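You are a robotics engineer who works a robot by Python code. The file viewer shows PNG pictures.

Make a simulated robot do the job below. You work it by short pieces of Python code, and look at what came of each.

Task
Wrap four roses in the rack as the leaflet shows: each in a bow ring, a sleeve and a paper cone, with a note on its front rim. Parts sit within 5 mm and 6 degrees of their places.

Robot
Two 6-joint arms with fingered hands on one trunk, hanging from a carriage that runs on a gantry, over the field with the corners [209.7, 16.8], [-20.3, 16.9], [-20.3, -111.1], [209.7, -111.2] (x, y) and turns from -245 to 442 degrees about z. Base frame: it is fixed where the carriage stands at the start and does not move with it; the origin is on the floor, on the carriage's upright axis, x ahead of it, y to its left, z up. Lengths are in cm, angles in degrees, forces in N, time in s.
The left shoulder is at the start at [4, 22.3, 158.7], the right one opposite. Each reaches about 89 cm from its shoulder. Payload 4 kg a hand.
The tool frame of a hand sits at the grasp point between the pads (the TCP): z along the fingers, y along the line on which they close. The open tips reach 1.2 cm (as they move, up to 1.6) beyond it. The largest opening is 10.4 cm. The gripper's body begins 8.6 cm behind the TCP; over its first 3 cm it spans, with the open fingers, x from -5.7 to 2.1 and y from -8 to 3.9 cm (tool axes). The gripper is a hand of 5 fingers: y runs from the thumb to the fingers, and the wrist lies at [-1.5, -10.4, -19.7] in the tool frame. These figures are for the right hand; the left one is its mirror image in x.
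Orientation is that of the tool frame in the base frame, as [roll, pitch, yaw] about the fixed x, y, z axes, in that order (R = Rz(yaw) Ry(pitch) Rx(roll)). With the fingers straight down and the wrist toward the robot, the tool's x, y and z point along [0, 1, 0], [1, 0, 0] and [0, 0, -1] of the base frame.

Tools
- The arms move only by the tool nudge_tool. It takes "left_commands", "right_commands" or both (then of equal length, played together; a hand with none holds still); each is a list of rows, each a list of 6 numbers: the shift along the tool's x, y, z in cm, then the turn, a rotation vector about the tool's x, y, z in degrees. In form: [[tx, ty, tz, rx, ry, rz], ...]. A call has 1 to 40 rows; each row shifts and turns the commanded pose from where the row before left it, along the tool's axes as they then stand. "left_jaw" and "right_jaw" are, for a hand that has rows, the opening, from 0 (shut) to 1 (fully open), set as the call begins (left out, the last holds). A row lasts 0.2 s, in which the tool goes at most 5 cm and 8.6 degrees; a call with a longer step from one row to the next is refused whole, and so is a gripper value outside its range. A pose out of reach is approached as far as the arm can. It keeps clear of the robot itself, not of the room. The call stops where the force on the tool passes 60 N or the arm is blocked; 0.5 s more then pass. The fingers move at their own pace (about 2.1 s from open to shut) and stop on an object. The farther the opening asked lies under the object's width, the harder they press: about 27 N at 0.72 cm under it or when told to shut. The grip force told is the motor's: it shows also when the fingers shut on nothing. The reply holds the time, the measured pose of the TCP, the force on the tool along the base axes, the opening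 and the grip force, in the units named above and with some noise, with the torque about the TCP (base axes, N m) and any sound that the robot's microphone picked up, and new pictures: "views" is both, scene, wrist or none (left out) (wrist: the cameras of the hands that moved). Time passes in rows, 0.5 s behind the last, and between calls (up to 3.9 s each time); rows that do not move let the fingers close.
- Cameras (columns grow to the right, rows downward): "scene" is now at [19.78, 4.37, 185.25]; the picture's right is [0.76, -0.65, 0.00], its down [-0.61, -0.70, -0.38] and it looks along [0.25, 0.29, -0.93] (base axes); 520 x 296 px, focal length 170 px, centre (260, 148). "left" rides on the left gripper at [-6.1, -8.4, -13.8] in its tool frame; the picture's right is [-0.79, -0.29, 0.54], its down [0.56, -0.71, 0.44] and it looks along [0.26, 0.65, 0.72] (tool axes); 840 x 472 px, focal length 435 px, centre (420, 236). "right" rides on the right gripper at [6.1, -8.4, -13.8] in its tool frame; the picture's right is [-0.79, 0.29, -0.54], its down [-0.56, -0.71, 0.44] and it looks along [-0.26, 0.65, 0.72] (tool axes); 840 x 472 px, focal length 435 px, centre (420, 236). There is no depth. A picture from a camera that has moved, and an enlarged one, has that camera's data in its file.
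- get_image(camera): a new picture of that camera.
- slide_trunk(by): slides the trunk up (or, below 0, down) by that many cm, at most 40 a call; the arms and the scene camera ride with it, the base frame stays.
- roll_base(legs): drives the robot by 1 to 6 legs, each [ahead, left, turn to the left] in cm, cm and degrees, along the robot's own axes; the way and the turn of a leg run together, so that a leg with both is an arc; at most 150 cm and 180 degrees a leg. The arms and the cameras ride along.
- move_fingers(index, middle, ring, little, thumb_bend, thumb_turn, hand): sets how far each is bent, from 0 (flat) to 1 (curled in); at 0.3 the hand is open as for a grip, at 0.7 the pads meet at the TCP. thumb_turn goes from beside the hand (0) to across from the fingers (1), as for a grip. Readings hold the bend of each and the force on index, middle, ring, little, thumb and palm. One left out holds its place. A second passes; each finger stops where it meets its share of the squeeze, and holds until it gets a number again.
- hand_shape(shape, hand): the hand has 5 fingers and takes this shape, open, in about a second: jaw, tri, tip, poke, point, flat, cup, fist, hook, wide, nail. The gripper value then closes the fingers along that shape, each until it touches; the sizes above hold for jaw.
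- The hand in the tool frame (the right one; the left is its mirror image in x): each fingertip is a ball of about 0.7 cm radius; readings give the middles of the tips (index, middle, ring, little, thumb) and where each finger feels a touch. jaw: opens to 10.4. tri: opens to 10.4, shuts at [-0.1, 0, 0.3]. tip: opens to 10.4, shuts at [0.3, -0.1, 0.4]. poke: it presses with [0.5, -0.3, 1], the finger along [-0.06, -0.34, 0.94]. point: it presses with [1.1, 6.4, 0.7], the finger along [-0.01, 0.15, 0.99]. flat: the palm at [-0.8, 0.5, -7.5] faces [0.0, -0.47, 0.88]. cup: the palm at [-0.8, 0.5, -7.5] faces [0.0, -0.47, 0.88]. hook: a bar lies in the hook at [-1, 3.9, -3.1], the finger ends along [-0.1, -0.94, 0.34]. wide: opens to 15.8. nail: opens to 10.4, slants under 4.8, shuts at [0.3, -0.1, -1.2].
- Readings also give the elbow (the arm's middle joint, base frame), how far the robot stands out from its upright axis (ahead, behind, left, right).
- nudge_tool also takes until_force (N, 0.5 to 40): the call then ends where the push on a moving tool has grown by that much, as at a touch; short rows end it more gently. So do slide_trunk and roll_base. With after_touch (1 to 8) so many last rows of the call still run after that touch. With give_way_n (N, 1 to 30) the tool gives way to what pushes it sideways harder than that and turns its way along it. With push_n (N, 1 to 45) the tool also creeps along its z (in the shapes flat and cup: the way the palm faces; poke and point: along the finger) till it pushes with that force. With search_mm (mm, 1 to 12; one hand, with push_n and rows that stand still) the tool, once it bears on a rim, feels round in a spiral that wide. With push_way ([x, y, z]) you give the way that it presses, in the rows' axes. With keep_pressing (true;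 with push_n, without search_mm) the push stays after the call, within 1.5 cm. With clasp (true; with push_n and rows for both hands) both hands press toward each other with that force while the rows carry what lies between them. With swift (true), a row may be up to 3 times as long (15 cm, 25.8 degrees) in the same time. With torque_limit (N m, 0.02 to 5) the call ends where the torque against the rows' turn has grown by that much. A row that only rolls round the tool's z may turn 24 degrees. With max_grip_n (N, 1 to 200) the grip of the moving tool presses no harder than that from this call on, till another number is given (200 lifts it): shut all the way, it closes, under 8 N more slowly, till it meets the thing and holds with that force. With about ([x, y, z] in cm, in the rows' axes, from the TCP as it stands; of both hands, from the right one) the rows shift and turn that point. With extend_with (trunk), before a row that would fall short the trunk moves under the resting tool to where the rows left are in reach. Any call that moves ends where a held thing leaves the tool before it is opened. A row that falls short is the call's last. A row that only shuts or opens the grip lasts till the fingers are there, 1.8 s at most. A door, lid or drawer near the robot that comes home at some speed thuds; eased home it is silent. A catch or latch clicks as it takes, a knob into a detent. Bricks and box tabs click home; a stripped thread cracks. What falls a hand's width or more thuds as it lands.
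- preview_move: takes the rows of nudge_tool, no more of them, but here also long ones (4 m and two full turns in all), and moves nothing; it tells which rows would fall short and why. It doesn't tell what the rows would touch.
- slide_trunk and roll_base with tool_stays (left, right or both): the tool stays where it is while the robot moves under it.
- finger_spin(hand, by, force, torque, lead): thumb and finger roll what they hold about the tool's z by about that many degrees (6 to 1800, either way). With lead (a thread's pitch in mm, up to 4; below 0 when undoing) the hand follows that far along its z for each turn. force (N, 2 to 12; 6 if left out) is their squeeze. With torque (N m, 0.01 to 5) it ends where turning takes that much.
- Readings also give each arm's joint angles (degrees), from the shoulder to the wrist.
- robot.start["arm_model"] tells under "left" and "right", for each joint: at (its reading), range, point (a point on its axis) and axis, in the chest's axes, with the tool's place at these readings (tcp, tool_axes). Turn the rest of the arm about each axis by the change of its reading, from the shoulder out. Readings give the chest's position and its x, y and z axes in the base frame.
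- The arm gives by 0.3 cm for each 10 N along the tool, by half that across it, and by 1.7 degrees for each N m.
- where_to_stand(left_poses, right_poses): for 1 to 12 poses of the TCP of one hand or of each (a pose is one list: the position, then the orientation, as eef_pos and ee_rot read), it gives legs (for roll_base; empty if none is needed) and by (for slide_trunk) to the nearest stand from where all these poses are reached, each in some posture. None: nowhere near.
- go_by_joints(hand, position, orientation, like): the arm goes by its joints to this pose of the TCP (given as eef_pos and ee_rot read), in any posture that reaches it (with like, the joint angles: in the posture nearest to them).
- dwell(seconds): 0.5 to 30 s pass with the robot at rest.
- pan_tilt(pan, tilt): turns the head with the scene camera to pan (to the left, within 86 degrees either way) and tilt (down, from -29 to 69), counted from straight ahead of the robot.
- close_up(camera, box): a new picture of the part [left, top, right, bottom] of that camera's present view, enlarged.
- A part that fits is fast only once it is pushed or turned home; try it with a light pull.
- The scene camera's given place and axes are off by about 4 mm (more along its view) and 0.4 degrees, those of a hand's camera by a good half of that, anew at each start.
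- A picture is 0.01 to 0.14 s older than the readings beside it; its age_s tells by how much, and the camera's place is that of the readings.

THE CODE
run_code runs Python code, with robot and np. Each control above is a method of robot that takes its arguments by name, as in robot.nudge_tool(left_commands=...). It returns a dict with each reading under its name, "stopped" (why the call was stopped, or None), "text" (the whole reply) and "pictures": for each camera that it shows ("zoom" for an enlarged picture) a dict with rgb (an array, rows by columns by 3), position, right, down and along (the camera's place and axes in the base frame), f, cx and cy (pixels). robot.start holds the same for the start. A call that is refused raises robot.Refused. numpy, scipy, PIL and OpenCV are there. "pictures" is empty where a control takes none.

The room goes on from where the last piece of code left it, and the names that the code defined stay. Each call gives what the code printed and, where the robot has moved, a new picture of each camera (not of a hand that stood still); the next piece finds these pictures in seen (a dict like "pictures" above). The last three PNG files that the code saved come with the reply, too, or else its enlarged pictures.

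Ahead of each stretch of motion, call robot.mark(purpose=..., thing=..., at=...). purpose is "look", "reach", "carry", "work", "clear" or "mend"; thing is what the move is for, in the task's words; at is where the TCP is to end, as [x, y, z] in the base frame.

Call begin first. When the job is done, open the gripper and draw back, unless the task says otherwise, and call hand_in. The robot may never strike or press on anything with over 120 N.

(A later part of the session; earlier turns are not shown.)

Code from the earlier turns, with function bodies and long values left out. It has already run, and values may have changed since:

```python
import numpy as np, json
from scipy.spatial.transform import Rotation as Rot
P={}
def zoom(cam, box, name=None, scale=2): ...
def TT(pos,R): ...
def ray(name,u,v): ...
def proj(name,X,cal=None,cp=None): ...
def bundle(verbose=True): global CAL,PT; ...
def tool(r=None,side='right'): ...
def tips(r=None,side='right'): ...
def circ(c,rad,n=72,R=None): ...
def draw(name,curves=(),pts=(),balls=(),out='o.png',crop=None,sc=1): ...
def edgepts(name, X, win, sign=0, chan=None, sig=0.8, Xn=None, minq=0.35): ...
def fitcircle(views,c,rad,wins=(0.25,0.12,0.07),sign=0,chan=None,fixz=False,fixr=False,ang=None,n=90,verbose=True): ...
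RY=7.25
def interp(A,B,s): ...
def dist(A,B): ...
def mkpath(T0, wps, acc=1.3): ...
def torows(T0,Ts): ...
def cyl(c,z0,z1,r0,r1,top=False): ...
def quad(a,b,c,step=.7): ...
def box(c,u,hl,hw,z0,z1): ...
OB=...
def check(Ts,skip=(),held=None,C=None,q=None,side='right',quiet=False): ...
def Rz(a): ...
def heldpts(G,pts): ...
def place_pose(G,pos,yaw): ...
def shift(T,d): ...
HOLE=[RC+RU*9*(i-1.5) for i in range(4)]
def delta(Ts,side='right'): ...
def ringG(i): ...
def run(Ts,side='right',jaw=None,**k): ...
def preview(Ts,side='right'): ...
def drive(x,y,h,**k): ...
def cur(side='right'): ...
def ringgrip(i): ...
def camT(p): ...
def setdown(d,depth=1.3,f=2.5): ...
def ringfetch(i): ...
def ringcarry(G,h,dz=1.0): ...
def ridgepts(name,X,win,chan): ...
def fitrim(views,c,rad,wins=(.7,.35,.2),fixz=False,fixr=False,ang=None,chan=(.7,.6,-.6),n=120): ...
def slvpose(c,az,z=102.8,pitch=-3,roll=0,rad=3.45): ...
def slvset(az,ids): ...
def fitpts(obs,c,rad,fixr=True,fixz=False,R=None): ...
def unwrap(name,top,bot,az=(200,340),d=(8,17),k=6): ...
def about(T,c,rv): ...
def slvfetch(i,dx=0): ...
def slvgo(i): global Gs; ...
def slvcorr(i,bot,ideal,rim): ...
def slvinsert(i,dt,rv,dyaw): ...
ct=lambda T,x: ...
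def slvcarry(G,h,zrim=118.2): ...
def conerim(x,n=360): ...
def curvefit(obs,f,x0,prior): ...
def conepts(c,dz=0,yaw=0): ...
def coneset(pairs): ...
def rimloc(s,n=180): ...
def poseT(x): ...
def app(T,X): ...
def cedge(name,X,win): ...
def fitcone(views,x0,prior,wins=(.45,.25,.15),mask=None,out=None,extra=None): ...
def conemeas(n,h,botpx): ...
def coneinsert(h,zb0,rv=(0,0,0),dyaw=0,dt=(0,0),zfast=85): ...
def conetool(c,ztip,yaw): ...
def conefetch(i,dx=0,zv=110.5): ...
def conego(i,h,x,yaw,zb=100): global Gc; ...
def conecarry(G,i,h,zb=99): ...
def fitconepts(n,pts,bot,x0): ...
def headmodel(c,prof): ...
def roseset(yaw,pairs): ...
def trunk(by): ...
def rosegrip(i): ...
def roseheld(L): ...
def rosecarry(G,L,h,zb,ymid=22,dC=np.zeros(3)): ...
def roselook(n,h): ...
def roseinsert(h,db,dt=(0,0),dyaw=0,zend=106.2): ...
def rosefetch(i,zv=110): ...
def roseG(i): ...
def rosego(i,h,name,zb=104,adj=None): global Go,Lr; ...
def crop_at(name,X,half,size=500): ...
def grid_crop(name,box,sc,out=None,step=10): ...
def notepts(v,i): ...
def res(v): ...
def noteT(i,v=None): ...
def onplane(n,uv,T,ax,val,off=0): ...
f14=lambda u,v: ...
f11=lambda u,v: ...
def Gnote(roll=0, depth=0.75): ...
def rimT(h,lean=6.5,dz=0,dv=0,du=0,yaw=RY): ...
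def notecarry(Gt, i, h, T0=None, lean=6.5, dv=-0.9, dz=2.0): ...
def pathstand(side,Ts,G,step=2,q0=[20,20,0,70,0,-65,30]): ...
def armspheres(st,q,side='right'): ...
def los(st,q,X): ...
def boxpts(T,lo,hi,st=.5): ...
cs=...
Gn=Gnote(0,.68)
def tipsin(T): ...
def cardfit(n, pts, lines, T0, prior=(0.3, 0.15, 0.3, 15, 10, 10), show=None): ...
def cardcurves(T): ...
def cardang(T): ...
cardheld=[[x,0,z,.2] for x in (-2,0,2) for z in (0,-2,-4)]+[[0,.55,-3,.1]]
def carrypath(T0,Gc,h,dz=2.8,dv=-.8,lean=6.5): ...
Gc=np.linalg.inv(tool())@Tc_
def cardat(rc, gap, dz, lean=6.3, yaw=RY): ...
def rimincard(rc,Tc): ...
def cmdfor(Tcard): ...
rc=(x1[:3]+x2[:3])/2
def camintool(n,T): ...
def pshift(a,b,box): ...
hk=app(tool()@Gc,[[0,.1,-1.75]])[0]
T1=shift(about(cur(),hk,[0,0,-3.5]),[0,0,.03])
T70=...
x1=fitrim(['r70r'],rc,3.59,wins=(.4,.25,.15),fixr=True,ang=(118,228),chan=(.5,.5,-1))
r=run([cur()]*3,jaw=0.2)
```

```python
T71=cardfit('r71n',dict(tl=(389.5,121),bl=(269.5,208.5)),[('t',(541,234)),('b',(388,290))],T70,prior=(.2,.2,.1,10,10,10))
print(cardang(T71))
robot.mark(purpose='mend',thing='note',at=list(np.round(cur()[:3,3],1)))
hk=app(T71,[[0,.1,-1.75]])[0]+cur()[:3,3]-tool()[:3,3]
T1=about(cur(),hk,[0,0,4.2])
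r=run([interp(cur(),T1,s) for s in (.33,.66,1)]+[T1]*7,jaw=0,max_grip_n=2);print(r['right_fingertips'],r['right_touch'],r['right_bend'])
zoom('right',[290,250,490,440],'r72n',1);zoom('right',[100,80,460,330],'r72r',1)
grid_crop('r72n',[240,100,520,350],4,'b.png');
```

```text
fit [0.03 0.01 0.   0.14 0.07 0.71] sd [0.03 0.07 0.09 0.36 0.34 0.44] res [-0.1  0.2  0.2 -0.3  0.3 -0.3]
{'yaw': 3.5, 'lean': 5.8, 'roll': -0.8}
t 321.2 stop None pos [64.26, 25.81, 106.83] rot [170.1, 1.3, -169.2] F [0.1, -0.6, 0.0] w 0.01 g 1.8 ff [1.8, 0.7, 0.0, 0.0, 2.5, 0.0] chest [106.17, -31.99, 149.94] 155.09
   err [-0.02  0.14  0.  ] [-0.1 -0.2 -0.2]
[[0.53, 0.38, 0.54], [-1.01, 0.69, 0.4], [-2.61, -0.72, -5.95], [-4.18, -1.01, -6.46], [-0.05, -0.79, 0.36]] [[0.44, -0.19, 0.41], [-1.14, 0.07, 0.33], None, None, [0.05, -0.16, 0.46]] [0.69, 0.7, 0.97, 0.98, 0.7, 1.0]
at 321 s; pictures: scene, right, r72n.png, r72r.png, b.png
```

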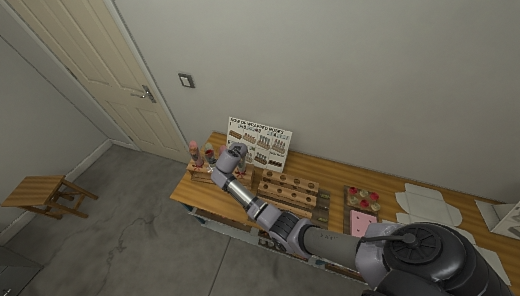

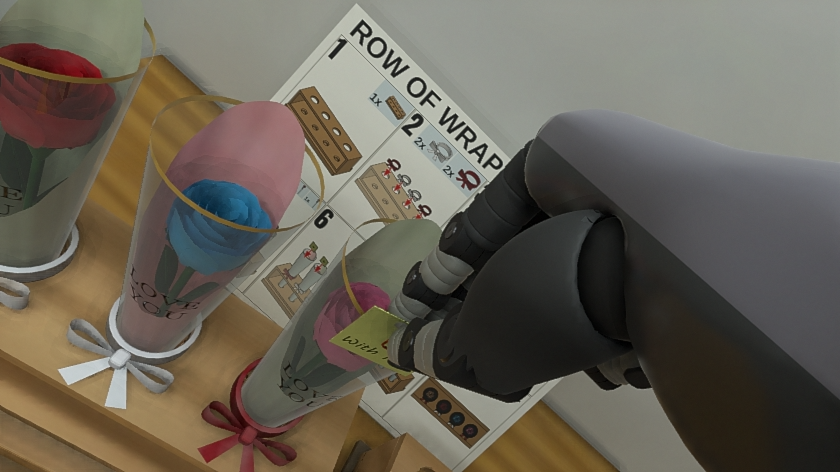

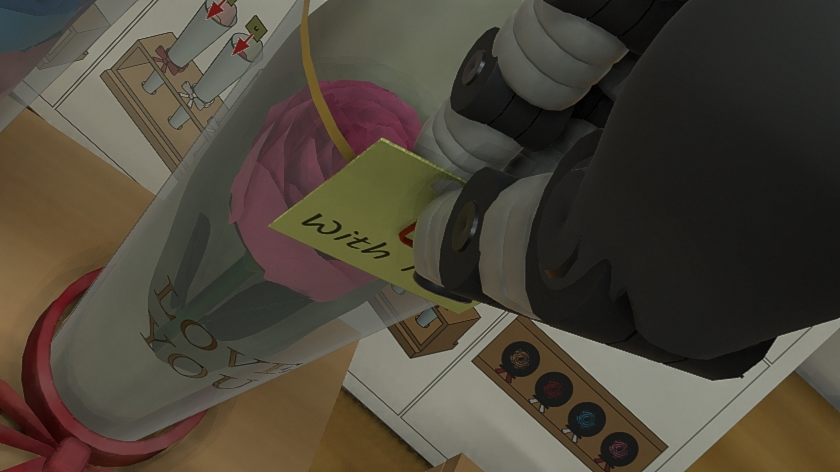

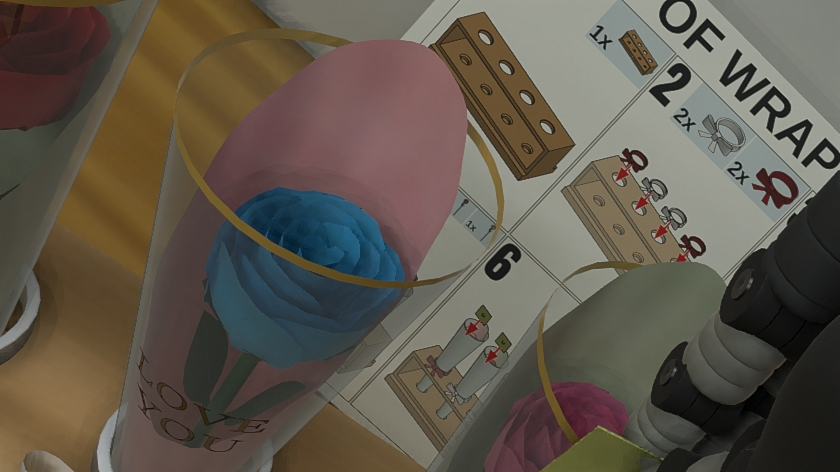

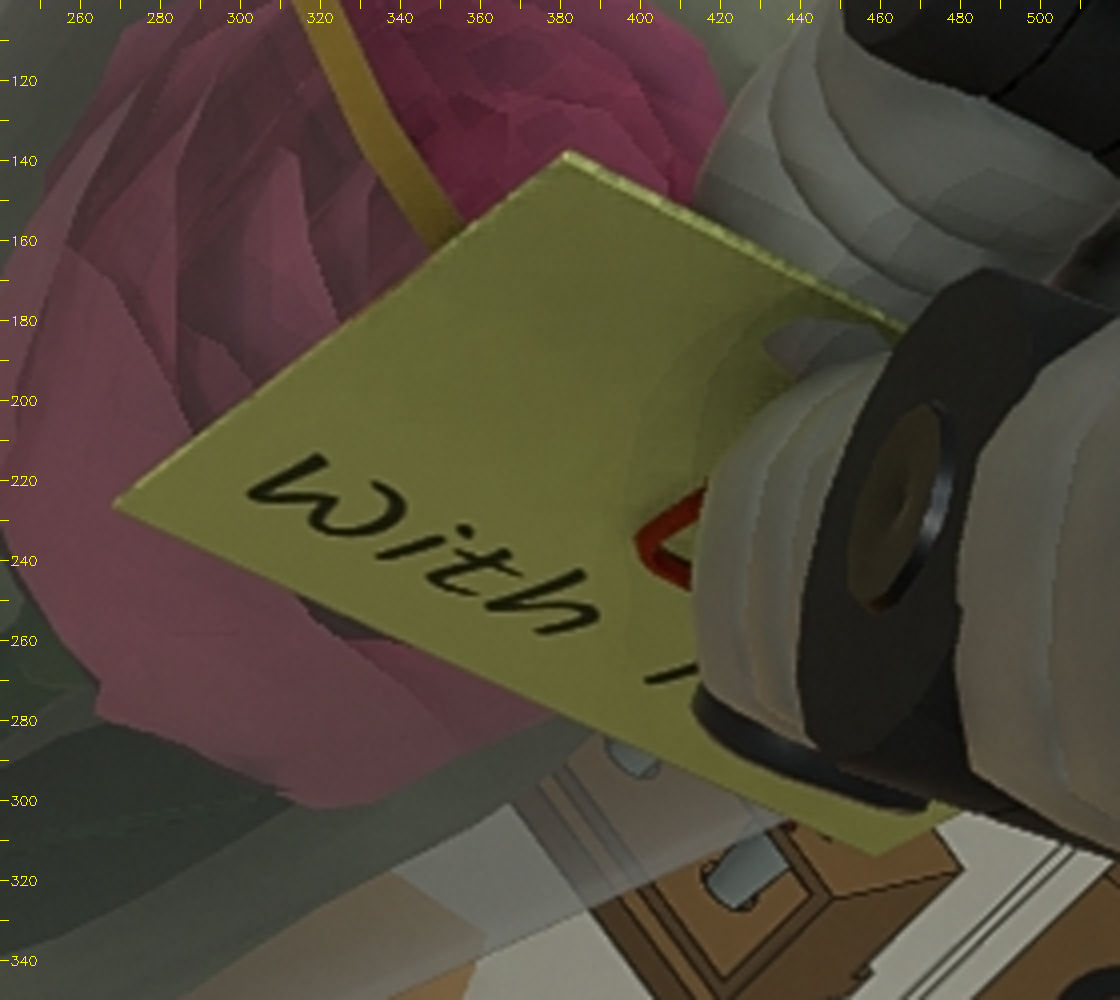

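```python
T72=cardfit('r72n',dict(tl=(381.5,140),bl=(268,226.5),br=(459,313.5)),[('t',(465,184.5)),('r',(478,303.5))],T71,prior=(.3,.3,.15,15,15,20))
x1=fitrim(['r72r'],rc,3.59,wins=(.4,.25,.15),fixr=True,ang=(118,228),chan=(.5,.5,-1))
print(cardang(T72),rimincard(x1,T72),np.round(x1[:2]-HOLE[3],2))
dy=RY-cardang(T72)['yaw']
hk=app(T72,[[0,.1,-1.75]])[0]+cur()[:3,3]-tool()[:3,3]
r=run([about(cur(),hk,[0,0,dy*s]) for s in (.2,.5,.8,1)]);print(r['right_fingertips'])
zoom('right',[290,250,490,440],'r73n',1);zoom('right',[100,80,460,330],'r73r',1)
grid_crop('r73n',[240,100,520,350],4,'b.png');
```

```text
fit [ 0.24  0.   -0.03  0.97 -1.02 13.7 ] sd [0.03 0.06 0.09 0.33 0.25 0.34] res [-0.4  0.8 -0.  -0.4 -0.3 -0.1  1.   0.5]
['r72r'] [ 63.89  29.68 105.01   3.59] [95] 0.08
{'yaw': 17.0, 'lean': 6.6, 'roll': 1.7} [-0.21  0.19 -1.89] [0.1  0.38]
t 322.3 stop None pos [64.08, 25.81, 106.87] rot [170.0, 1.1, -178.6] F [0.1, -0.9, 0.2] w 0.01 g 2.6 ff [1.9, 0.8, 0.0, 0.0, 2.5, 0.1] chest [106.16, -31.99, 149.94] 155.09
   err [-0.16  0.08  0.04] [0.  0.  0.2]
[[0.53, 0.38, 0.54], [-1.01, 0.69, 0.4], [-2.61, -0.72, -5.95], [-4.18, -1.01, -6.46], [-0.05, -0.79, 0.36]]
at 322 s; pictures: scene, right, r73n.png, r73r.png, b.png
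```

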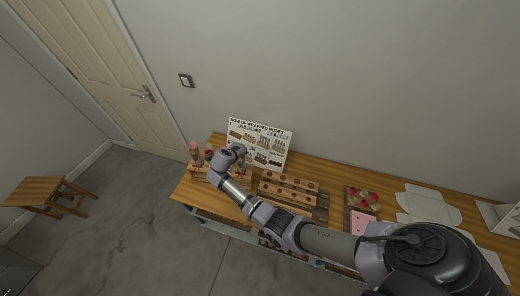

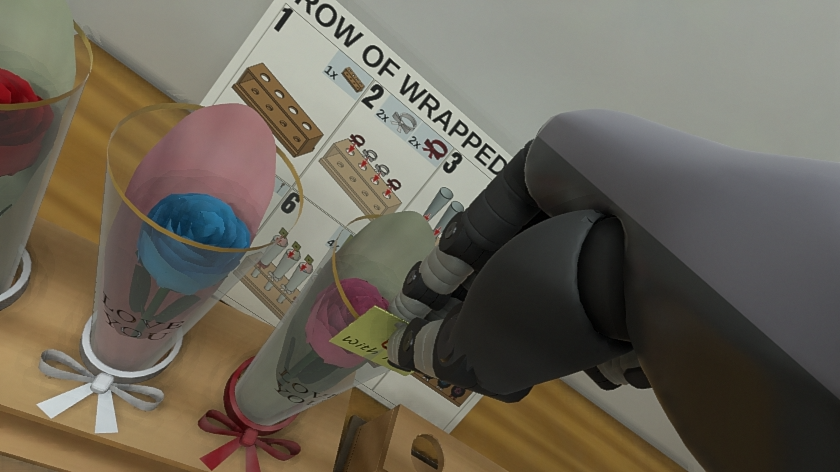

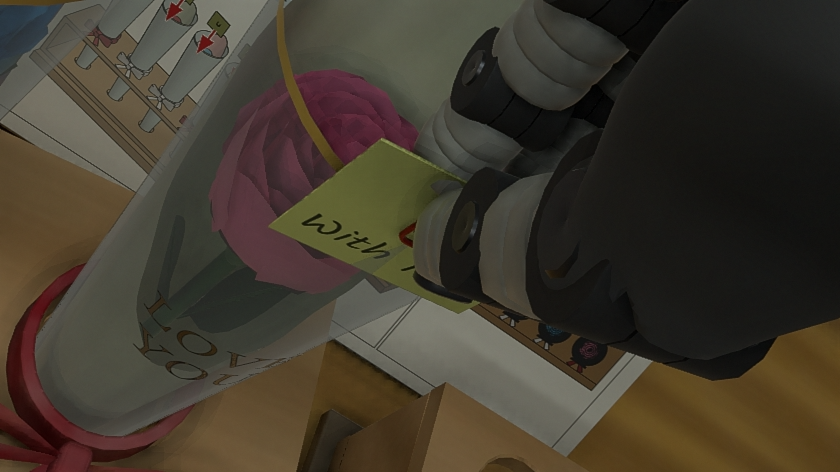

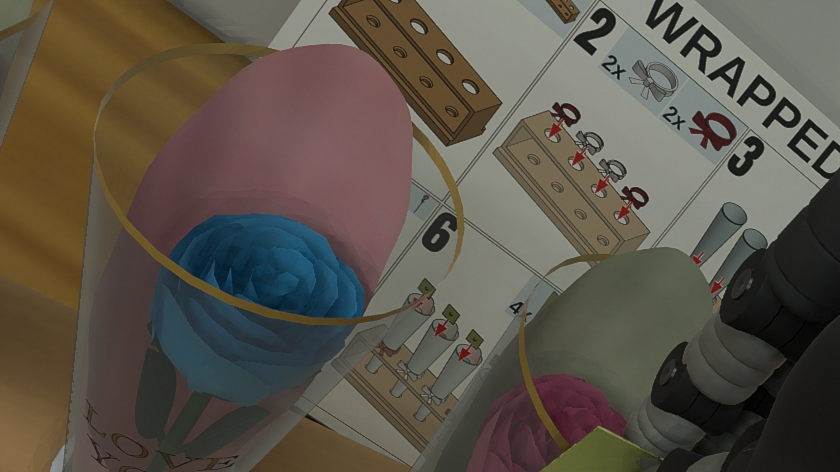

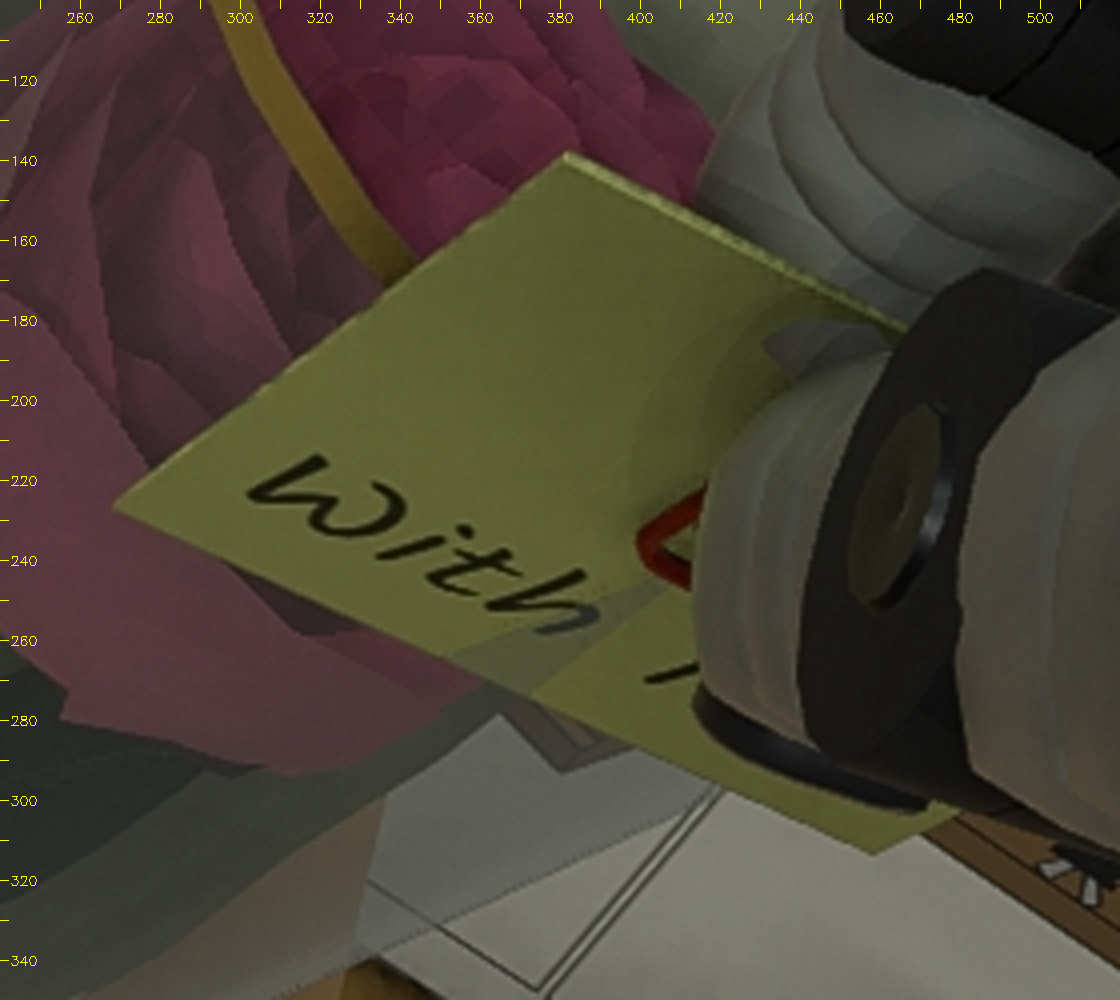

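```python
T73=cardfit('r73n',dict(tl=(381.5,140),bl=(268,227),br=(458.5,313.5)),[('t',(465,184.5)),('r',(478,303.5))],about(T72,T72[:3,3],[0,0,-9.5]),prior=(.3,.3,.15,15,15,20))
x1=fitrim(['r73r'],rc,3.59,wins=(.4,.25,.15),fixr=True,ang=(118,228),chan=(.5,.5,-1))
x3=fitrim(['r73r'],[*HOLE[2],105.2],3.59,wins=(.4,.25,.15),fixr=True,fixz=True,ang=(150,330),chan=(.5,.5,-1))
print(cardang(T73),rimincard(x1,T73),np.round(x1[:2]-HOLE[3],2),np.round(x3[:2]-HOLE[2],2))
zoom('scene',[215,135,265,185],'s73a',2)
for k,b in dict(text=[490,355,565,400],bow=[455,425,595,510],leaf=[690,200,850,350]).items(): print(k,pshift('s65a','s73a',b))
```

```text
fit [-0.41 -0.08  0.   -0.39  0.24 -0.22] sd [0.04 0.05 0.09 0.34 0.24 0.34] res [-0.4  0.8  0.4 -0.2 -0.5  0.1  1.   0.2]
['r73r'] [ 63.65  29.23 105.25   3.59] [99] 0.04
['r73r'] [ 54.64  28.12 105.2    3.59] [69] 0.29
{'yaw': 7.3, 'lean': 6.3, 'roll': 1.4} [-0.15 -0.13 -1.6 ] [-0.14 -0.06] [-0.23 -0.04]
text (array([ 0.05, -0.56], dtype=float32), 0.988)
bow (array([ 0.17, -0.16], dtype=float32), 0.994)
leaf (array([ 0.16, -0.11], dtype=float32), 0.996)
at 322 s; pictures: s73a.png
```

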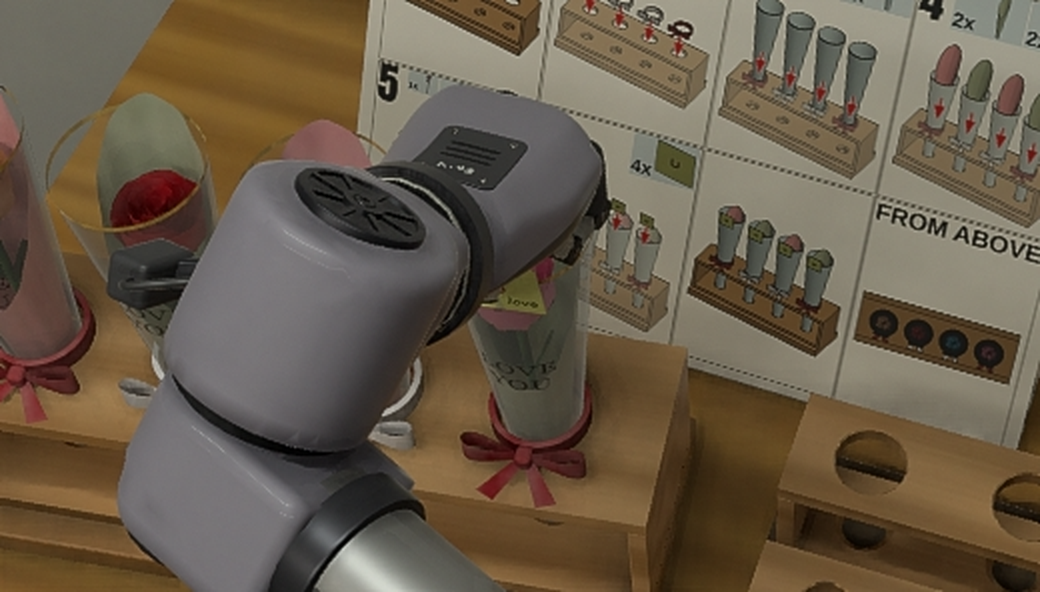

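```python
robot.mark(purpose='clear',thing='note',at=list(np.round(cur()[:3,3],1)))
r=run([cur()]*3,jaw=0.2);print(r['right_fingertips'])
zoom('right',[290,250,490,440],'r74n',1);zoom('right',[100,80,460,330],'r74r',1)
grid_crop('r74n',[240,100,570,330],3.5,'b.png');
```

```text
t 324.1 stop None pos [64.11, 25.85, 106.87] rot [170.0, 1.2, -178.7] F [-0.5, -0.1, -1.4] w 2.14 g 0.0 ff [0.0, 0.0, 0.0, 0.1, 0.1, 0.1] chest [106.17, -31.99, 149.94] 155.09
   err [-0.13  0.12  0.04] [ 0.  -0.1  0. ]
[[0.71, 1.83, 0.45], [-0.92, 1.75, 0.43], [-2.57, -0.58, -5.6], [-4.17, -0.99, -6.24], [0.01, -1.77, 0.29]]
at 324 s; pictures: scene, right, r74n.png, r74r.png, b.png
```

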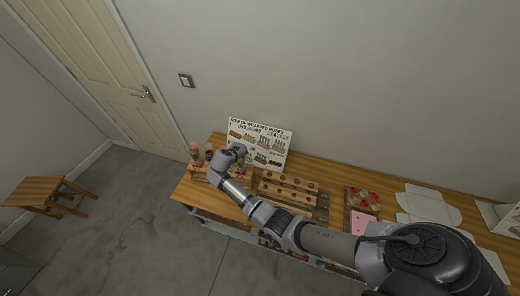

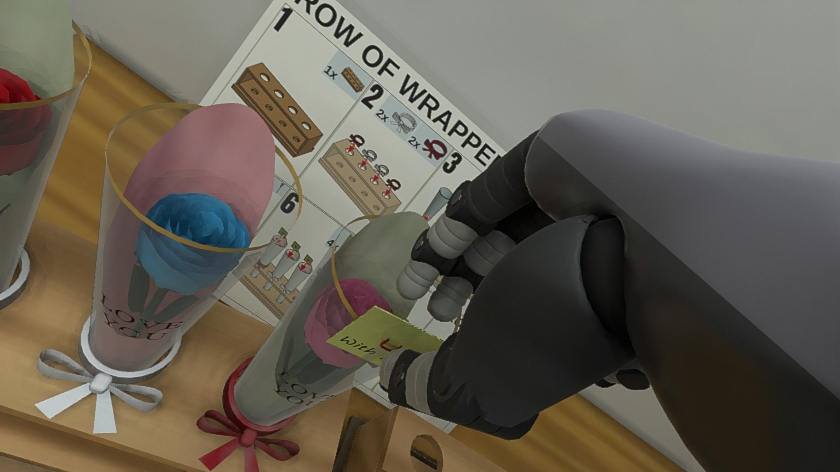

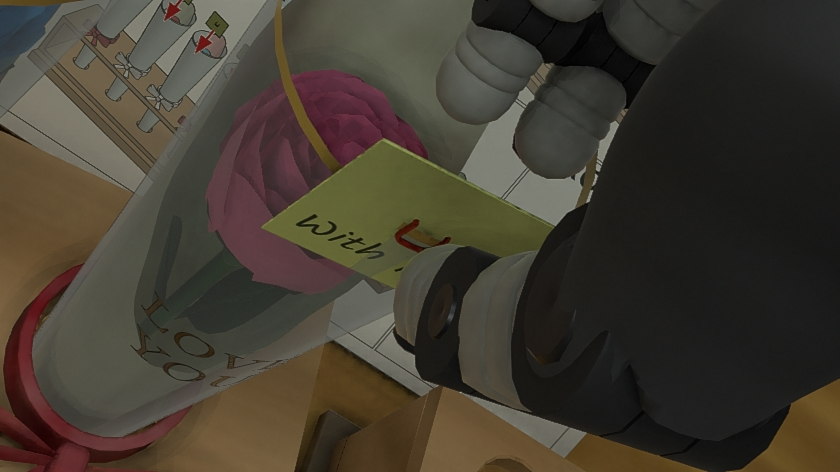

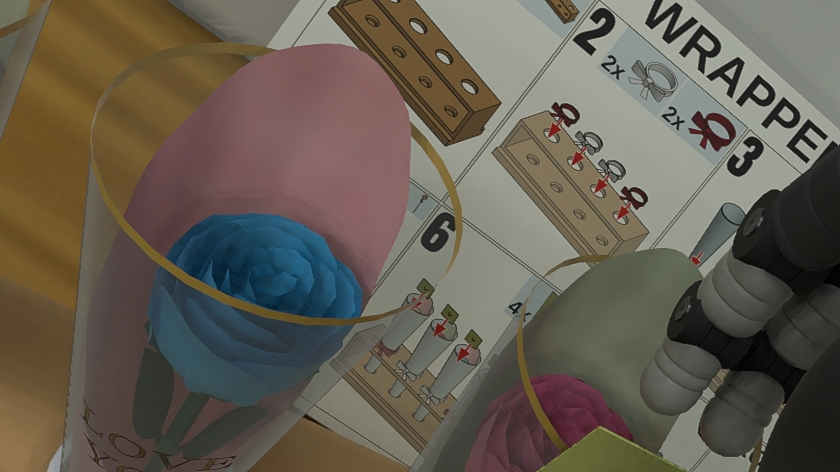

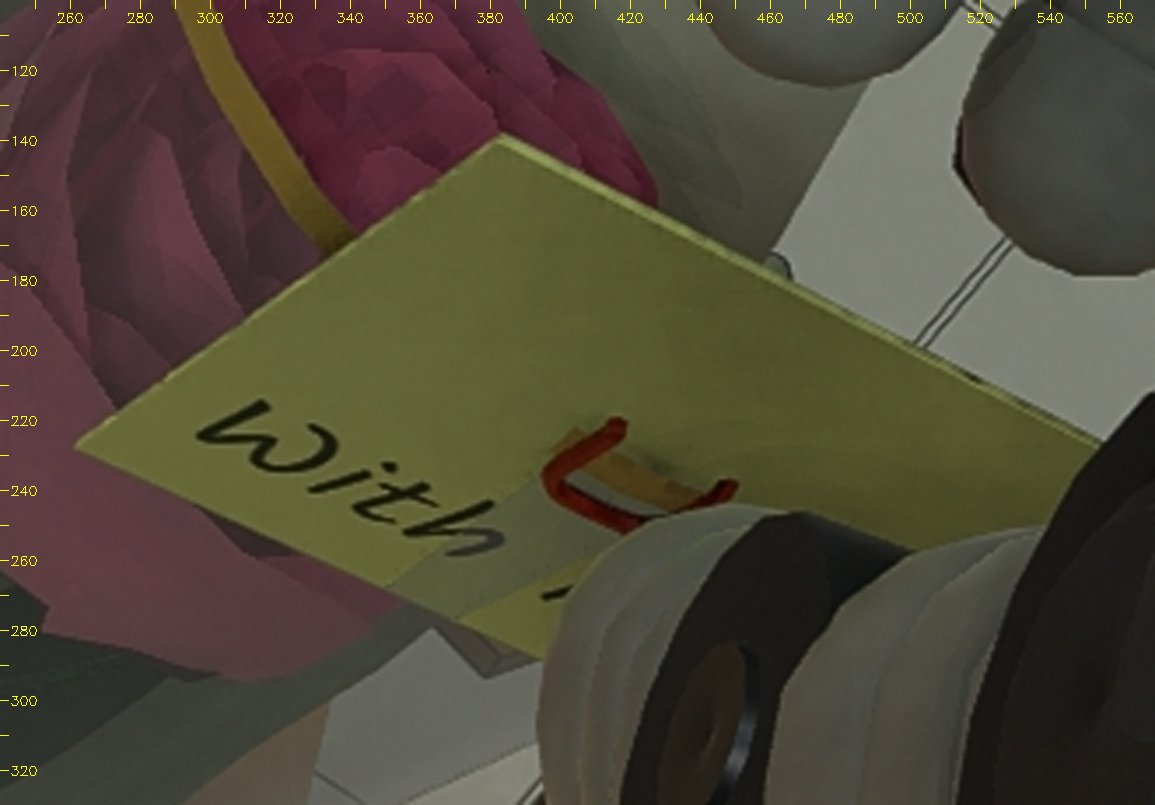

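```python
T74=cardfit('r74n',dict(tl=(383.5,140.5),bl=(261.5,227)),[('t',(553,228.5)),('b',(393,287.5))],T73,prior=(.2,.2,.1,10,10,10))
x1=fitrim(['r74r'],rc,3.59,wins=(.4,.25,.15),fixr=True,ang=(118,228),chan=(.5,.5,-1))
x3=fitrim(['r74r'],[*HOLE[2],105.2],3.59,wins=(.4,.25,.15),fixr=True,fixz=True,ang=(150,330),chan=(.5,.5,-1))
print(cardang(T74),rimincard(x1,T74),np.round(x1[:2]-HOLE[3],2),np.round(x3[:2]-HOLE[2],2))
for uv in ((423,235),(405,222),(440,240),(350,267),(370,277)): print(onplane('r74n',uv,T74,1,0))
```

```text
fit [ 0.02  0.02  0.   -0.95  2.    0.89] sd [0.04 0.06 0.09 0.34 0.36 0.41] res [-0.   0.   0.  -0.1  0.  -0.1]
['r74r'] [ 63.66  29.17 105.29   3.59] [99] 0.1
['r74r'] [ 54.64  28.11 105.2    3.59] [69] 0.29
{'yaw': 8.4, 'lean': 5.3, 'roll': -0.5} [-0.14 -0.19 -1.57] [-0.13 -0.13] [-0.22 -0.05]
[-0.    0.   -1.91]
[-0.44  0.   -1.79]
[ 0.28  0.   -1.81]
[-0.21  0.   -3.98]
[ 0.24  0.   -4.  ]
at 324 s; pictures: none, as the robot has not moved
```

```python
OB['hn3']=boxpts(T74,[-2,0,-4],[2,.05,0])
def notefetch(i,T0=None):
    T0=cur() if T0 is None else T0
    Tg=shift(noteT(i)@Gn,[-.08,-.03,0.03]);up=shift(T0,[0,-.3,3.4]);w3=shift(Tg,[0,0,3.5])
    w1=interp(up,w3,.15);w1[:3,3]=up[:3,3]+[8,-3,1.2]
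    w2=interp(up,w3,.85);w2[:3,3]=[w3[0,3]-4,min(w3[1,3],21),96.5]
    return mkpath(T0,[(up,1.3,.9),(w1,3.5,4),(w2,4.4,7),(w3,3.5,2),(Tg,.9,0)])
Ts=notefetch(1);e,m,Q=check(Ts,skip=['note1','plate1']);preview(Ts);assert e<.05 and m>8
robot.mark(purpose='reach',thing='note',at=list(np.round(Ts[-1][:3,3],1)))
r=run(Ts);print(tipsin(noteT(1)))
zoom('right',[290,250,490,440],'r75n',1);draw('r75n',curves=cs,out='a.png')
zoom('scene',[215,145,260,180],'s75a',2);draw('s75a',curves=cardcurves(cardat([*HOLE[3],105.2],0,0,5.8))[:1],out='b.png')
```

```text
rows 22 ikerr 0.0 margin 16 maxstep 9.0 qend [-41.0, 18.0, 0.0, 81.0, -44.0, -39.0, 114.0] near []
every row is in reach
right fingertips at the last pose, as now bent (base frame): [[114.3, 19.3, 82.6], [116.0, 19.2, 82.6], [117.6, 16.5, 88.5], [119.2, 16.1, 89.1], [115.0, 15.7, 82.5]]
t 328.9 stop None pos [114.93, 17.56, 82.99] rot [176.8, 0.3, 179.8] F [0.0, -0.2, -0.5] w 2.14 g 0.1 ff [0.0, 0.0, 0.1, 0.0, 0.0, 0.0] chest [106.17, -31.99, 149.94] 155.09
   err [0.01 0.28 0.29] [-0.1 -0.3  0.3]
[[-0.89, 2.25, -0.45], [0.74, 2.18, -0.42], [-0.17, -1.34, -0.28]]
at 329 s; pictures: scene, right, a.png, s75a.png, b.png
```

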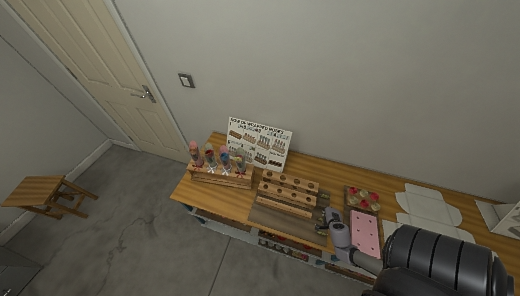

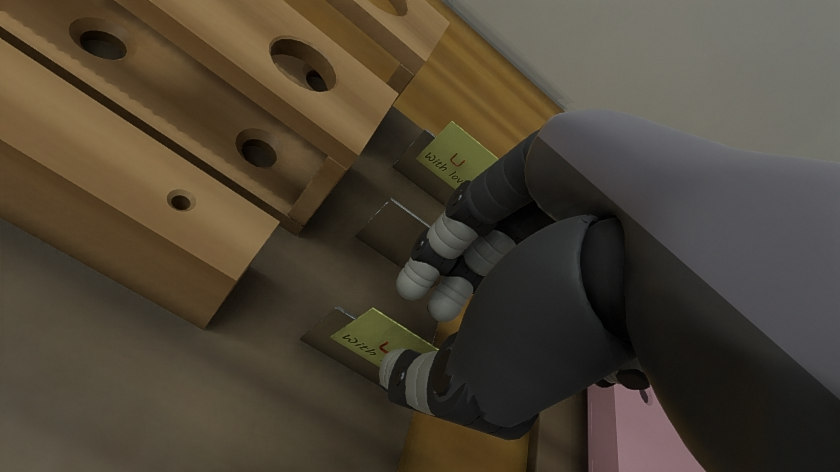

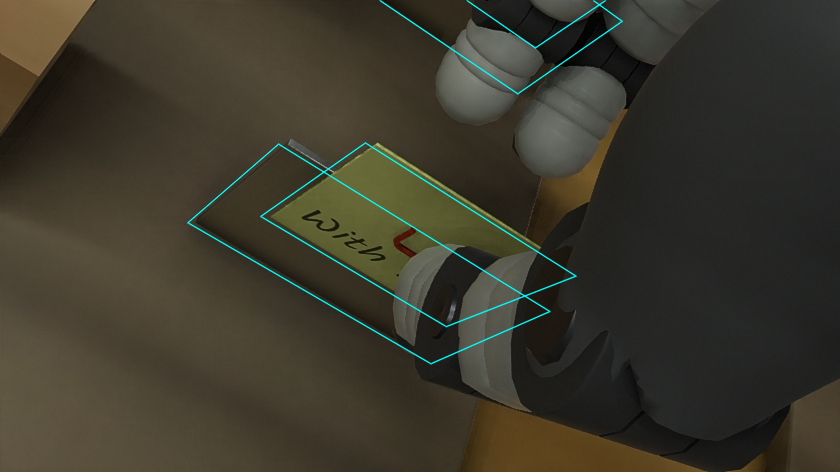

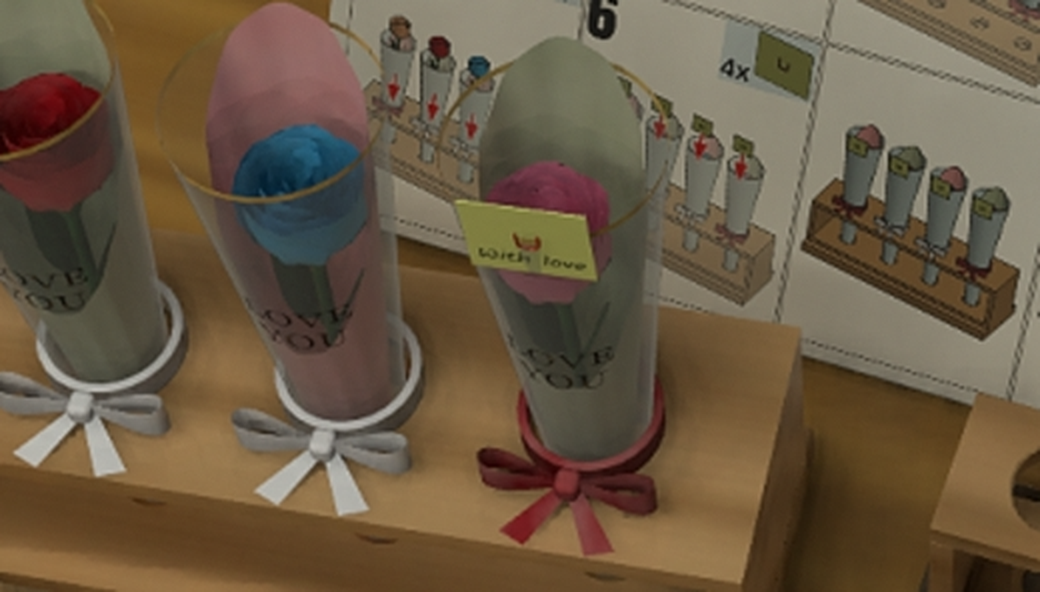

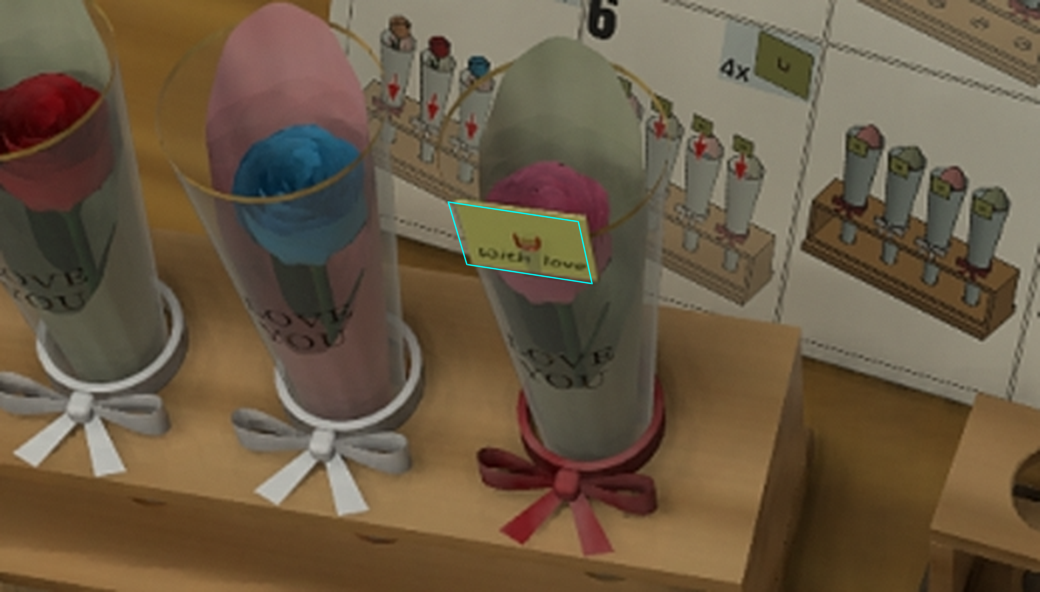

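```python
Ta=cardfit('r75n',dict(tl=(376.5,146),bl=(272,217)),[('t',(540,249)),('b',(390,286))],noteT(1),prior=(.3,.3,.1,.5,.5,1))
T1=shift(cur(),[.08,-.28,-.3])
r=run([T1]*9,jaw=0,max_grip_n=2.5);print(r['right_fingertips'],r['right_touch'],r['right_bend']);print(tipsin(noteT(1)))
zoom('right',[290,250,490,440],'r76n',1);grid_crop('r76n',[240,100,520,350],4,'b.png');
```

```text
fit [ 0.17  0.09 -0.03  0.55 -0.1   0.18] sd [0.03 0.05 0.09 0.26 0.28 0.36] res [ 0.1 -0.1 -0.1 -0.   0.4 -0.6]
t 330.8 stop None pos [115.13, 17.19, 82.65] rot [176.8, 0.3, 179.8] F [0.2, -0.1, 0.6] w 0.01 g 2.5 ff [1.9, 1.7, 0.1, 0.1, 3.1, 0.0] chest [106.17, -31.99, 149.94] 155.09
   err [0.13 0.19 0.25] [-0.1 -0.3  0.3]
[[0.61, 0.3, 0.43], [-0.96, 0.29, 0.41], [-2.55, -0.73, -5.92], [-4.21, -0.93, -6.47], [-0.06, -0.82, 0.35]] [[0.55, -0.2, 0.39], [-0.95, -0.21, 0.39], None, None, [-0.1, -0.28, 0.32]] [0.7, 0.71, 0.97, 0.99, 0.7, 1.0]
[[-0.58, 0.33, -0.74], [0.99, 0.33, -0.72], [0.1, -0.78, -0.66]]
at 331 s; pictures: scene, right, r76n.png, b.png
```

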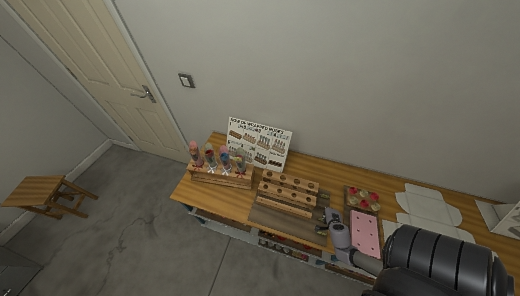

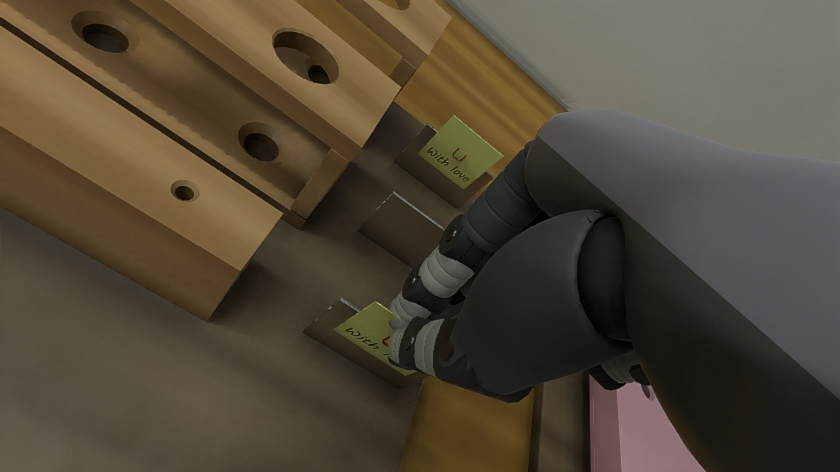

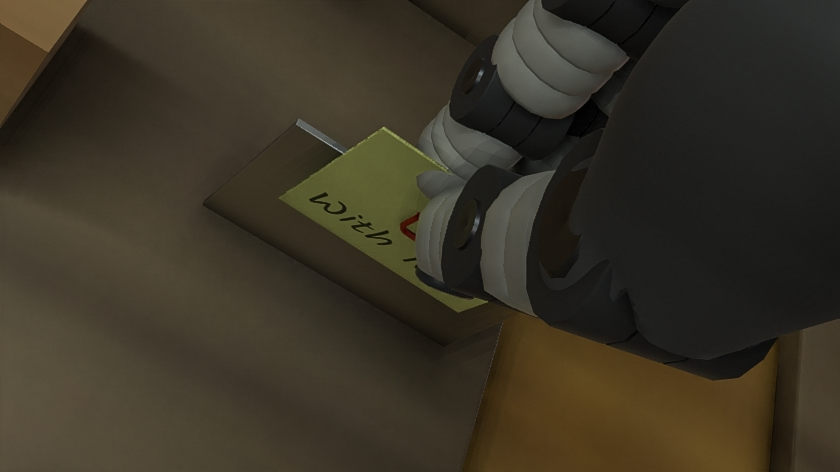

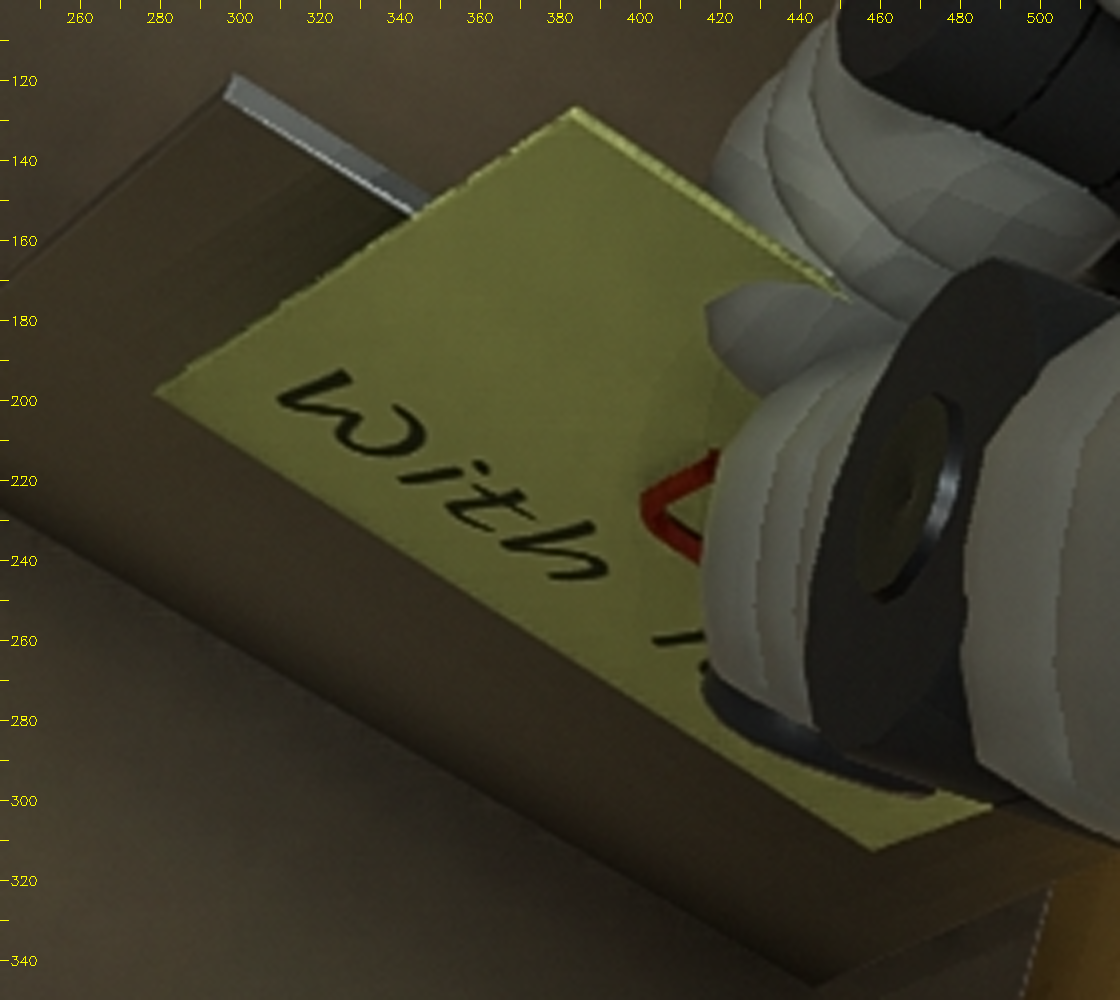

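```python
st0=robot.start;p0=st0['pictures']['right'];T00=TT(st0['right_eef_pos'],Rot.from_euler('xyz',st0['right_ee_rot'],degrees=True).as_matrix())
MOUNT=np.linalg.inv(T00)@TT(p0['position'],np.column_stack([p0['right'],p0['down'],p0['along']]));print(np.round(MOUNT,3))
def fixcam(*ns):
    T=tool()@MOUNT
    for n in ns: P[n].update(position=T[:3,3],right=T[:3,0],down=T[:3,1],along=T[:3,2])
print(camintool('r76n',tool()));fixcam('r76n');print(camintool('r76n',tool()))
Tb=cardfit('r76n',dict(tl=(383,129.5),bl=(278,198),br=(458.5,312.5)),[('t',(448,173.5)),('r',(487,302))],noteT(1),prior=(.3,.3,.12,15,10,10))
Gc=np.linalg.inv(tool())@Tb;print(cardang(Tb),np.round(Gc[:3,3],2))
Ts=carrypath(cur(),Gc,2,dz=2.8,dv=-.6,lean=5.8);e,m,Q=check(Ts,skip=['note1','plate1'],held=heldpts(Gc,cardheld));preview(Ts)
```

```text
[[ -0.789  -0.558  -0.258   6.104]
 [  0.289  -0.708   0.645  -8.283]
 [ -0.542   0.434   0.719 -13.882]
 [  0.      0.      0.      1.   ]]
[  6.17  -8.32 -13.81 -34.96  47.49 140.74]
[  6.1   -8.28 -13.88 -35.07  47.26 140.89]
fit [ 0.19 -0.07  0.03  1.76  0.16 -1.36] sd [0.03 0.05 0.08 0.32 0.25 0.34] res [-0.2  0.   0.2  0.1 -0.3 -0.3  0.2  0.3]
{'yaw': -1.8, 'lean': 5.0, 'roll': -0.3} [-0.17 -0.13 -0.34]
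rows 24 ikerr 0.0 margin 16 maxstep 8.0 qend [46.0, -7.0, 0.0, 42.0, -43.0, -71.0, 68.0] near [((0.7, 23, 5), ('held', 'rs2'))]
every row is in reach
right fingertips at the last pose, as now bent (base frame): [[54.6, 24.2, 109.2], [56.2, 24.4, 109.2], [57.9, 23.2, 115.5], [59.5, 23.2, 116.1], [55.4, 23.2, 109.2]]
at 331 s; pictures: scene
```

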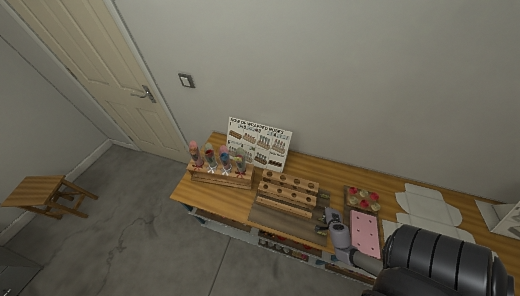

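```python
MOUNT=TT([6.1,-8.4,-13.8],Rot.from_rotvec(np.radians([-35.04,47.38,140.84])).as_matrix());fixcam('r76n')
Tb=cardfit('r76n',dict(tl=(383,129.5),bl=(278,198),br=(458.5,312.5)),[('t',(448,173.5)),('r',(487,302))],noteT(1),prior=(.3,.3,.12,15,10,10))
Gc=np.linalg.inv(tool())@Tb;print(cardang(Tb),np.round(Gc[:3,3],2))
Ts=carrypath(cur(),Gc,2,dz=2.8,dv=-.6,lean=5.8);e,m,Q=check(Ts,skip=['note1','plate1'],held=heldpts(Gc,cardheld));assert e<.05 and m>8
robot.mark(purpose='carry',thing='note',at=list(np.round((rimT(2)@np.linalg.inv(Gc))[:3,3],1)))
r=run(Ts);print(r['right_fingertips'],r['right_touch']);del OB['note1']
def notelook(k):
    zoom('right',[290,250,490,440],'r%dn'%k,1);zoom('right',[100,80,460,330],'r%dr'%k,1);zoom('right',[280,200,440,330],'r%dw'%k,1);fixcam('r%dn'%k,'r%dr'%k,'r%dw'%k)
    grid_crop('r%dn'%k,[240,100,560,350],3.5,'b.png')
notelook(77)
```

```text
fit [ 0.17 -0.18 -0.01  1.89  0.22 -1.27] sd [0.03 0.05 0.08 0.31 0.25 0.34] res [-0.1  0.1  0.   0.  -0.2 -0.3  0.2  0.4]
{'yaw': -1.7, 'lean': 5.2, 'roll': -0.3} [-0.15 -0.24 -0.3 ]
rows 24 ikerr 0.0 margin 16 maxstep 8.0 qend [47.0, -7.0, 0.0, 41.0, -42.0, -71.0, 68.0] near [((0.7, 23, 5), ('held', 'rs2'))]
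t 336.0 stop None pos [55.23, 24.12, 109.69] rot [176.0, 0.7, -171.5] F [0.2, 0.0, 0.3] w 0.01 g 2.4 ff [1.9, 1.4, 0.1, 0.1, 3.2, 0.0] chest [106.16, -31.98, 149.94] 155.09
   err [-0.02  0.18  0.09] [ 0.2 -0.  -0.3]
[[0.61, 0.3, 0.43], [-0.96, 0.29, 0.41], [-2.59, -0.5, -6.02], [-4.21, -0.93, -6.47], [-0.06, -0.82, 0.35]] [[0.62, -0.1, 0.38], [-1.02, -0.22, 0.5], None, None, [-0.14, -0.3, 0.41]]
at 336 s; pictures: scene, right, r77r.png, r77w.png, b.png
```

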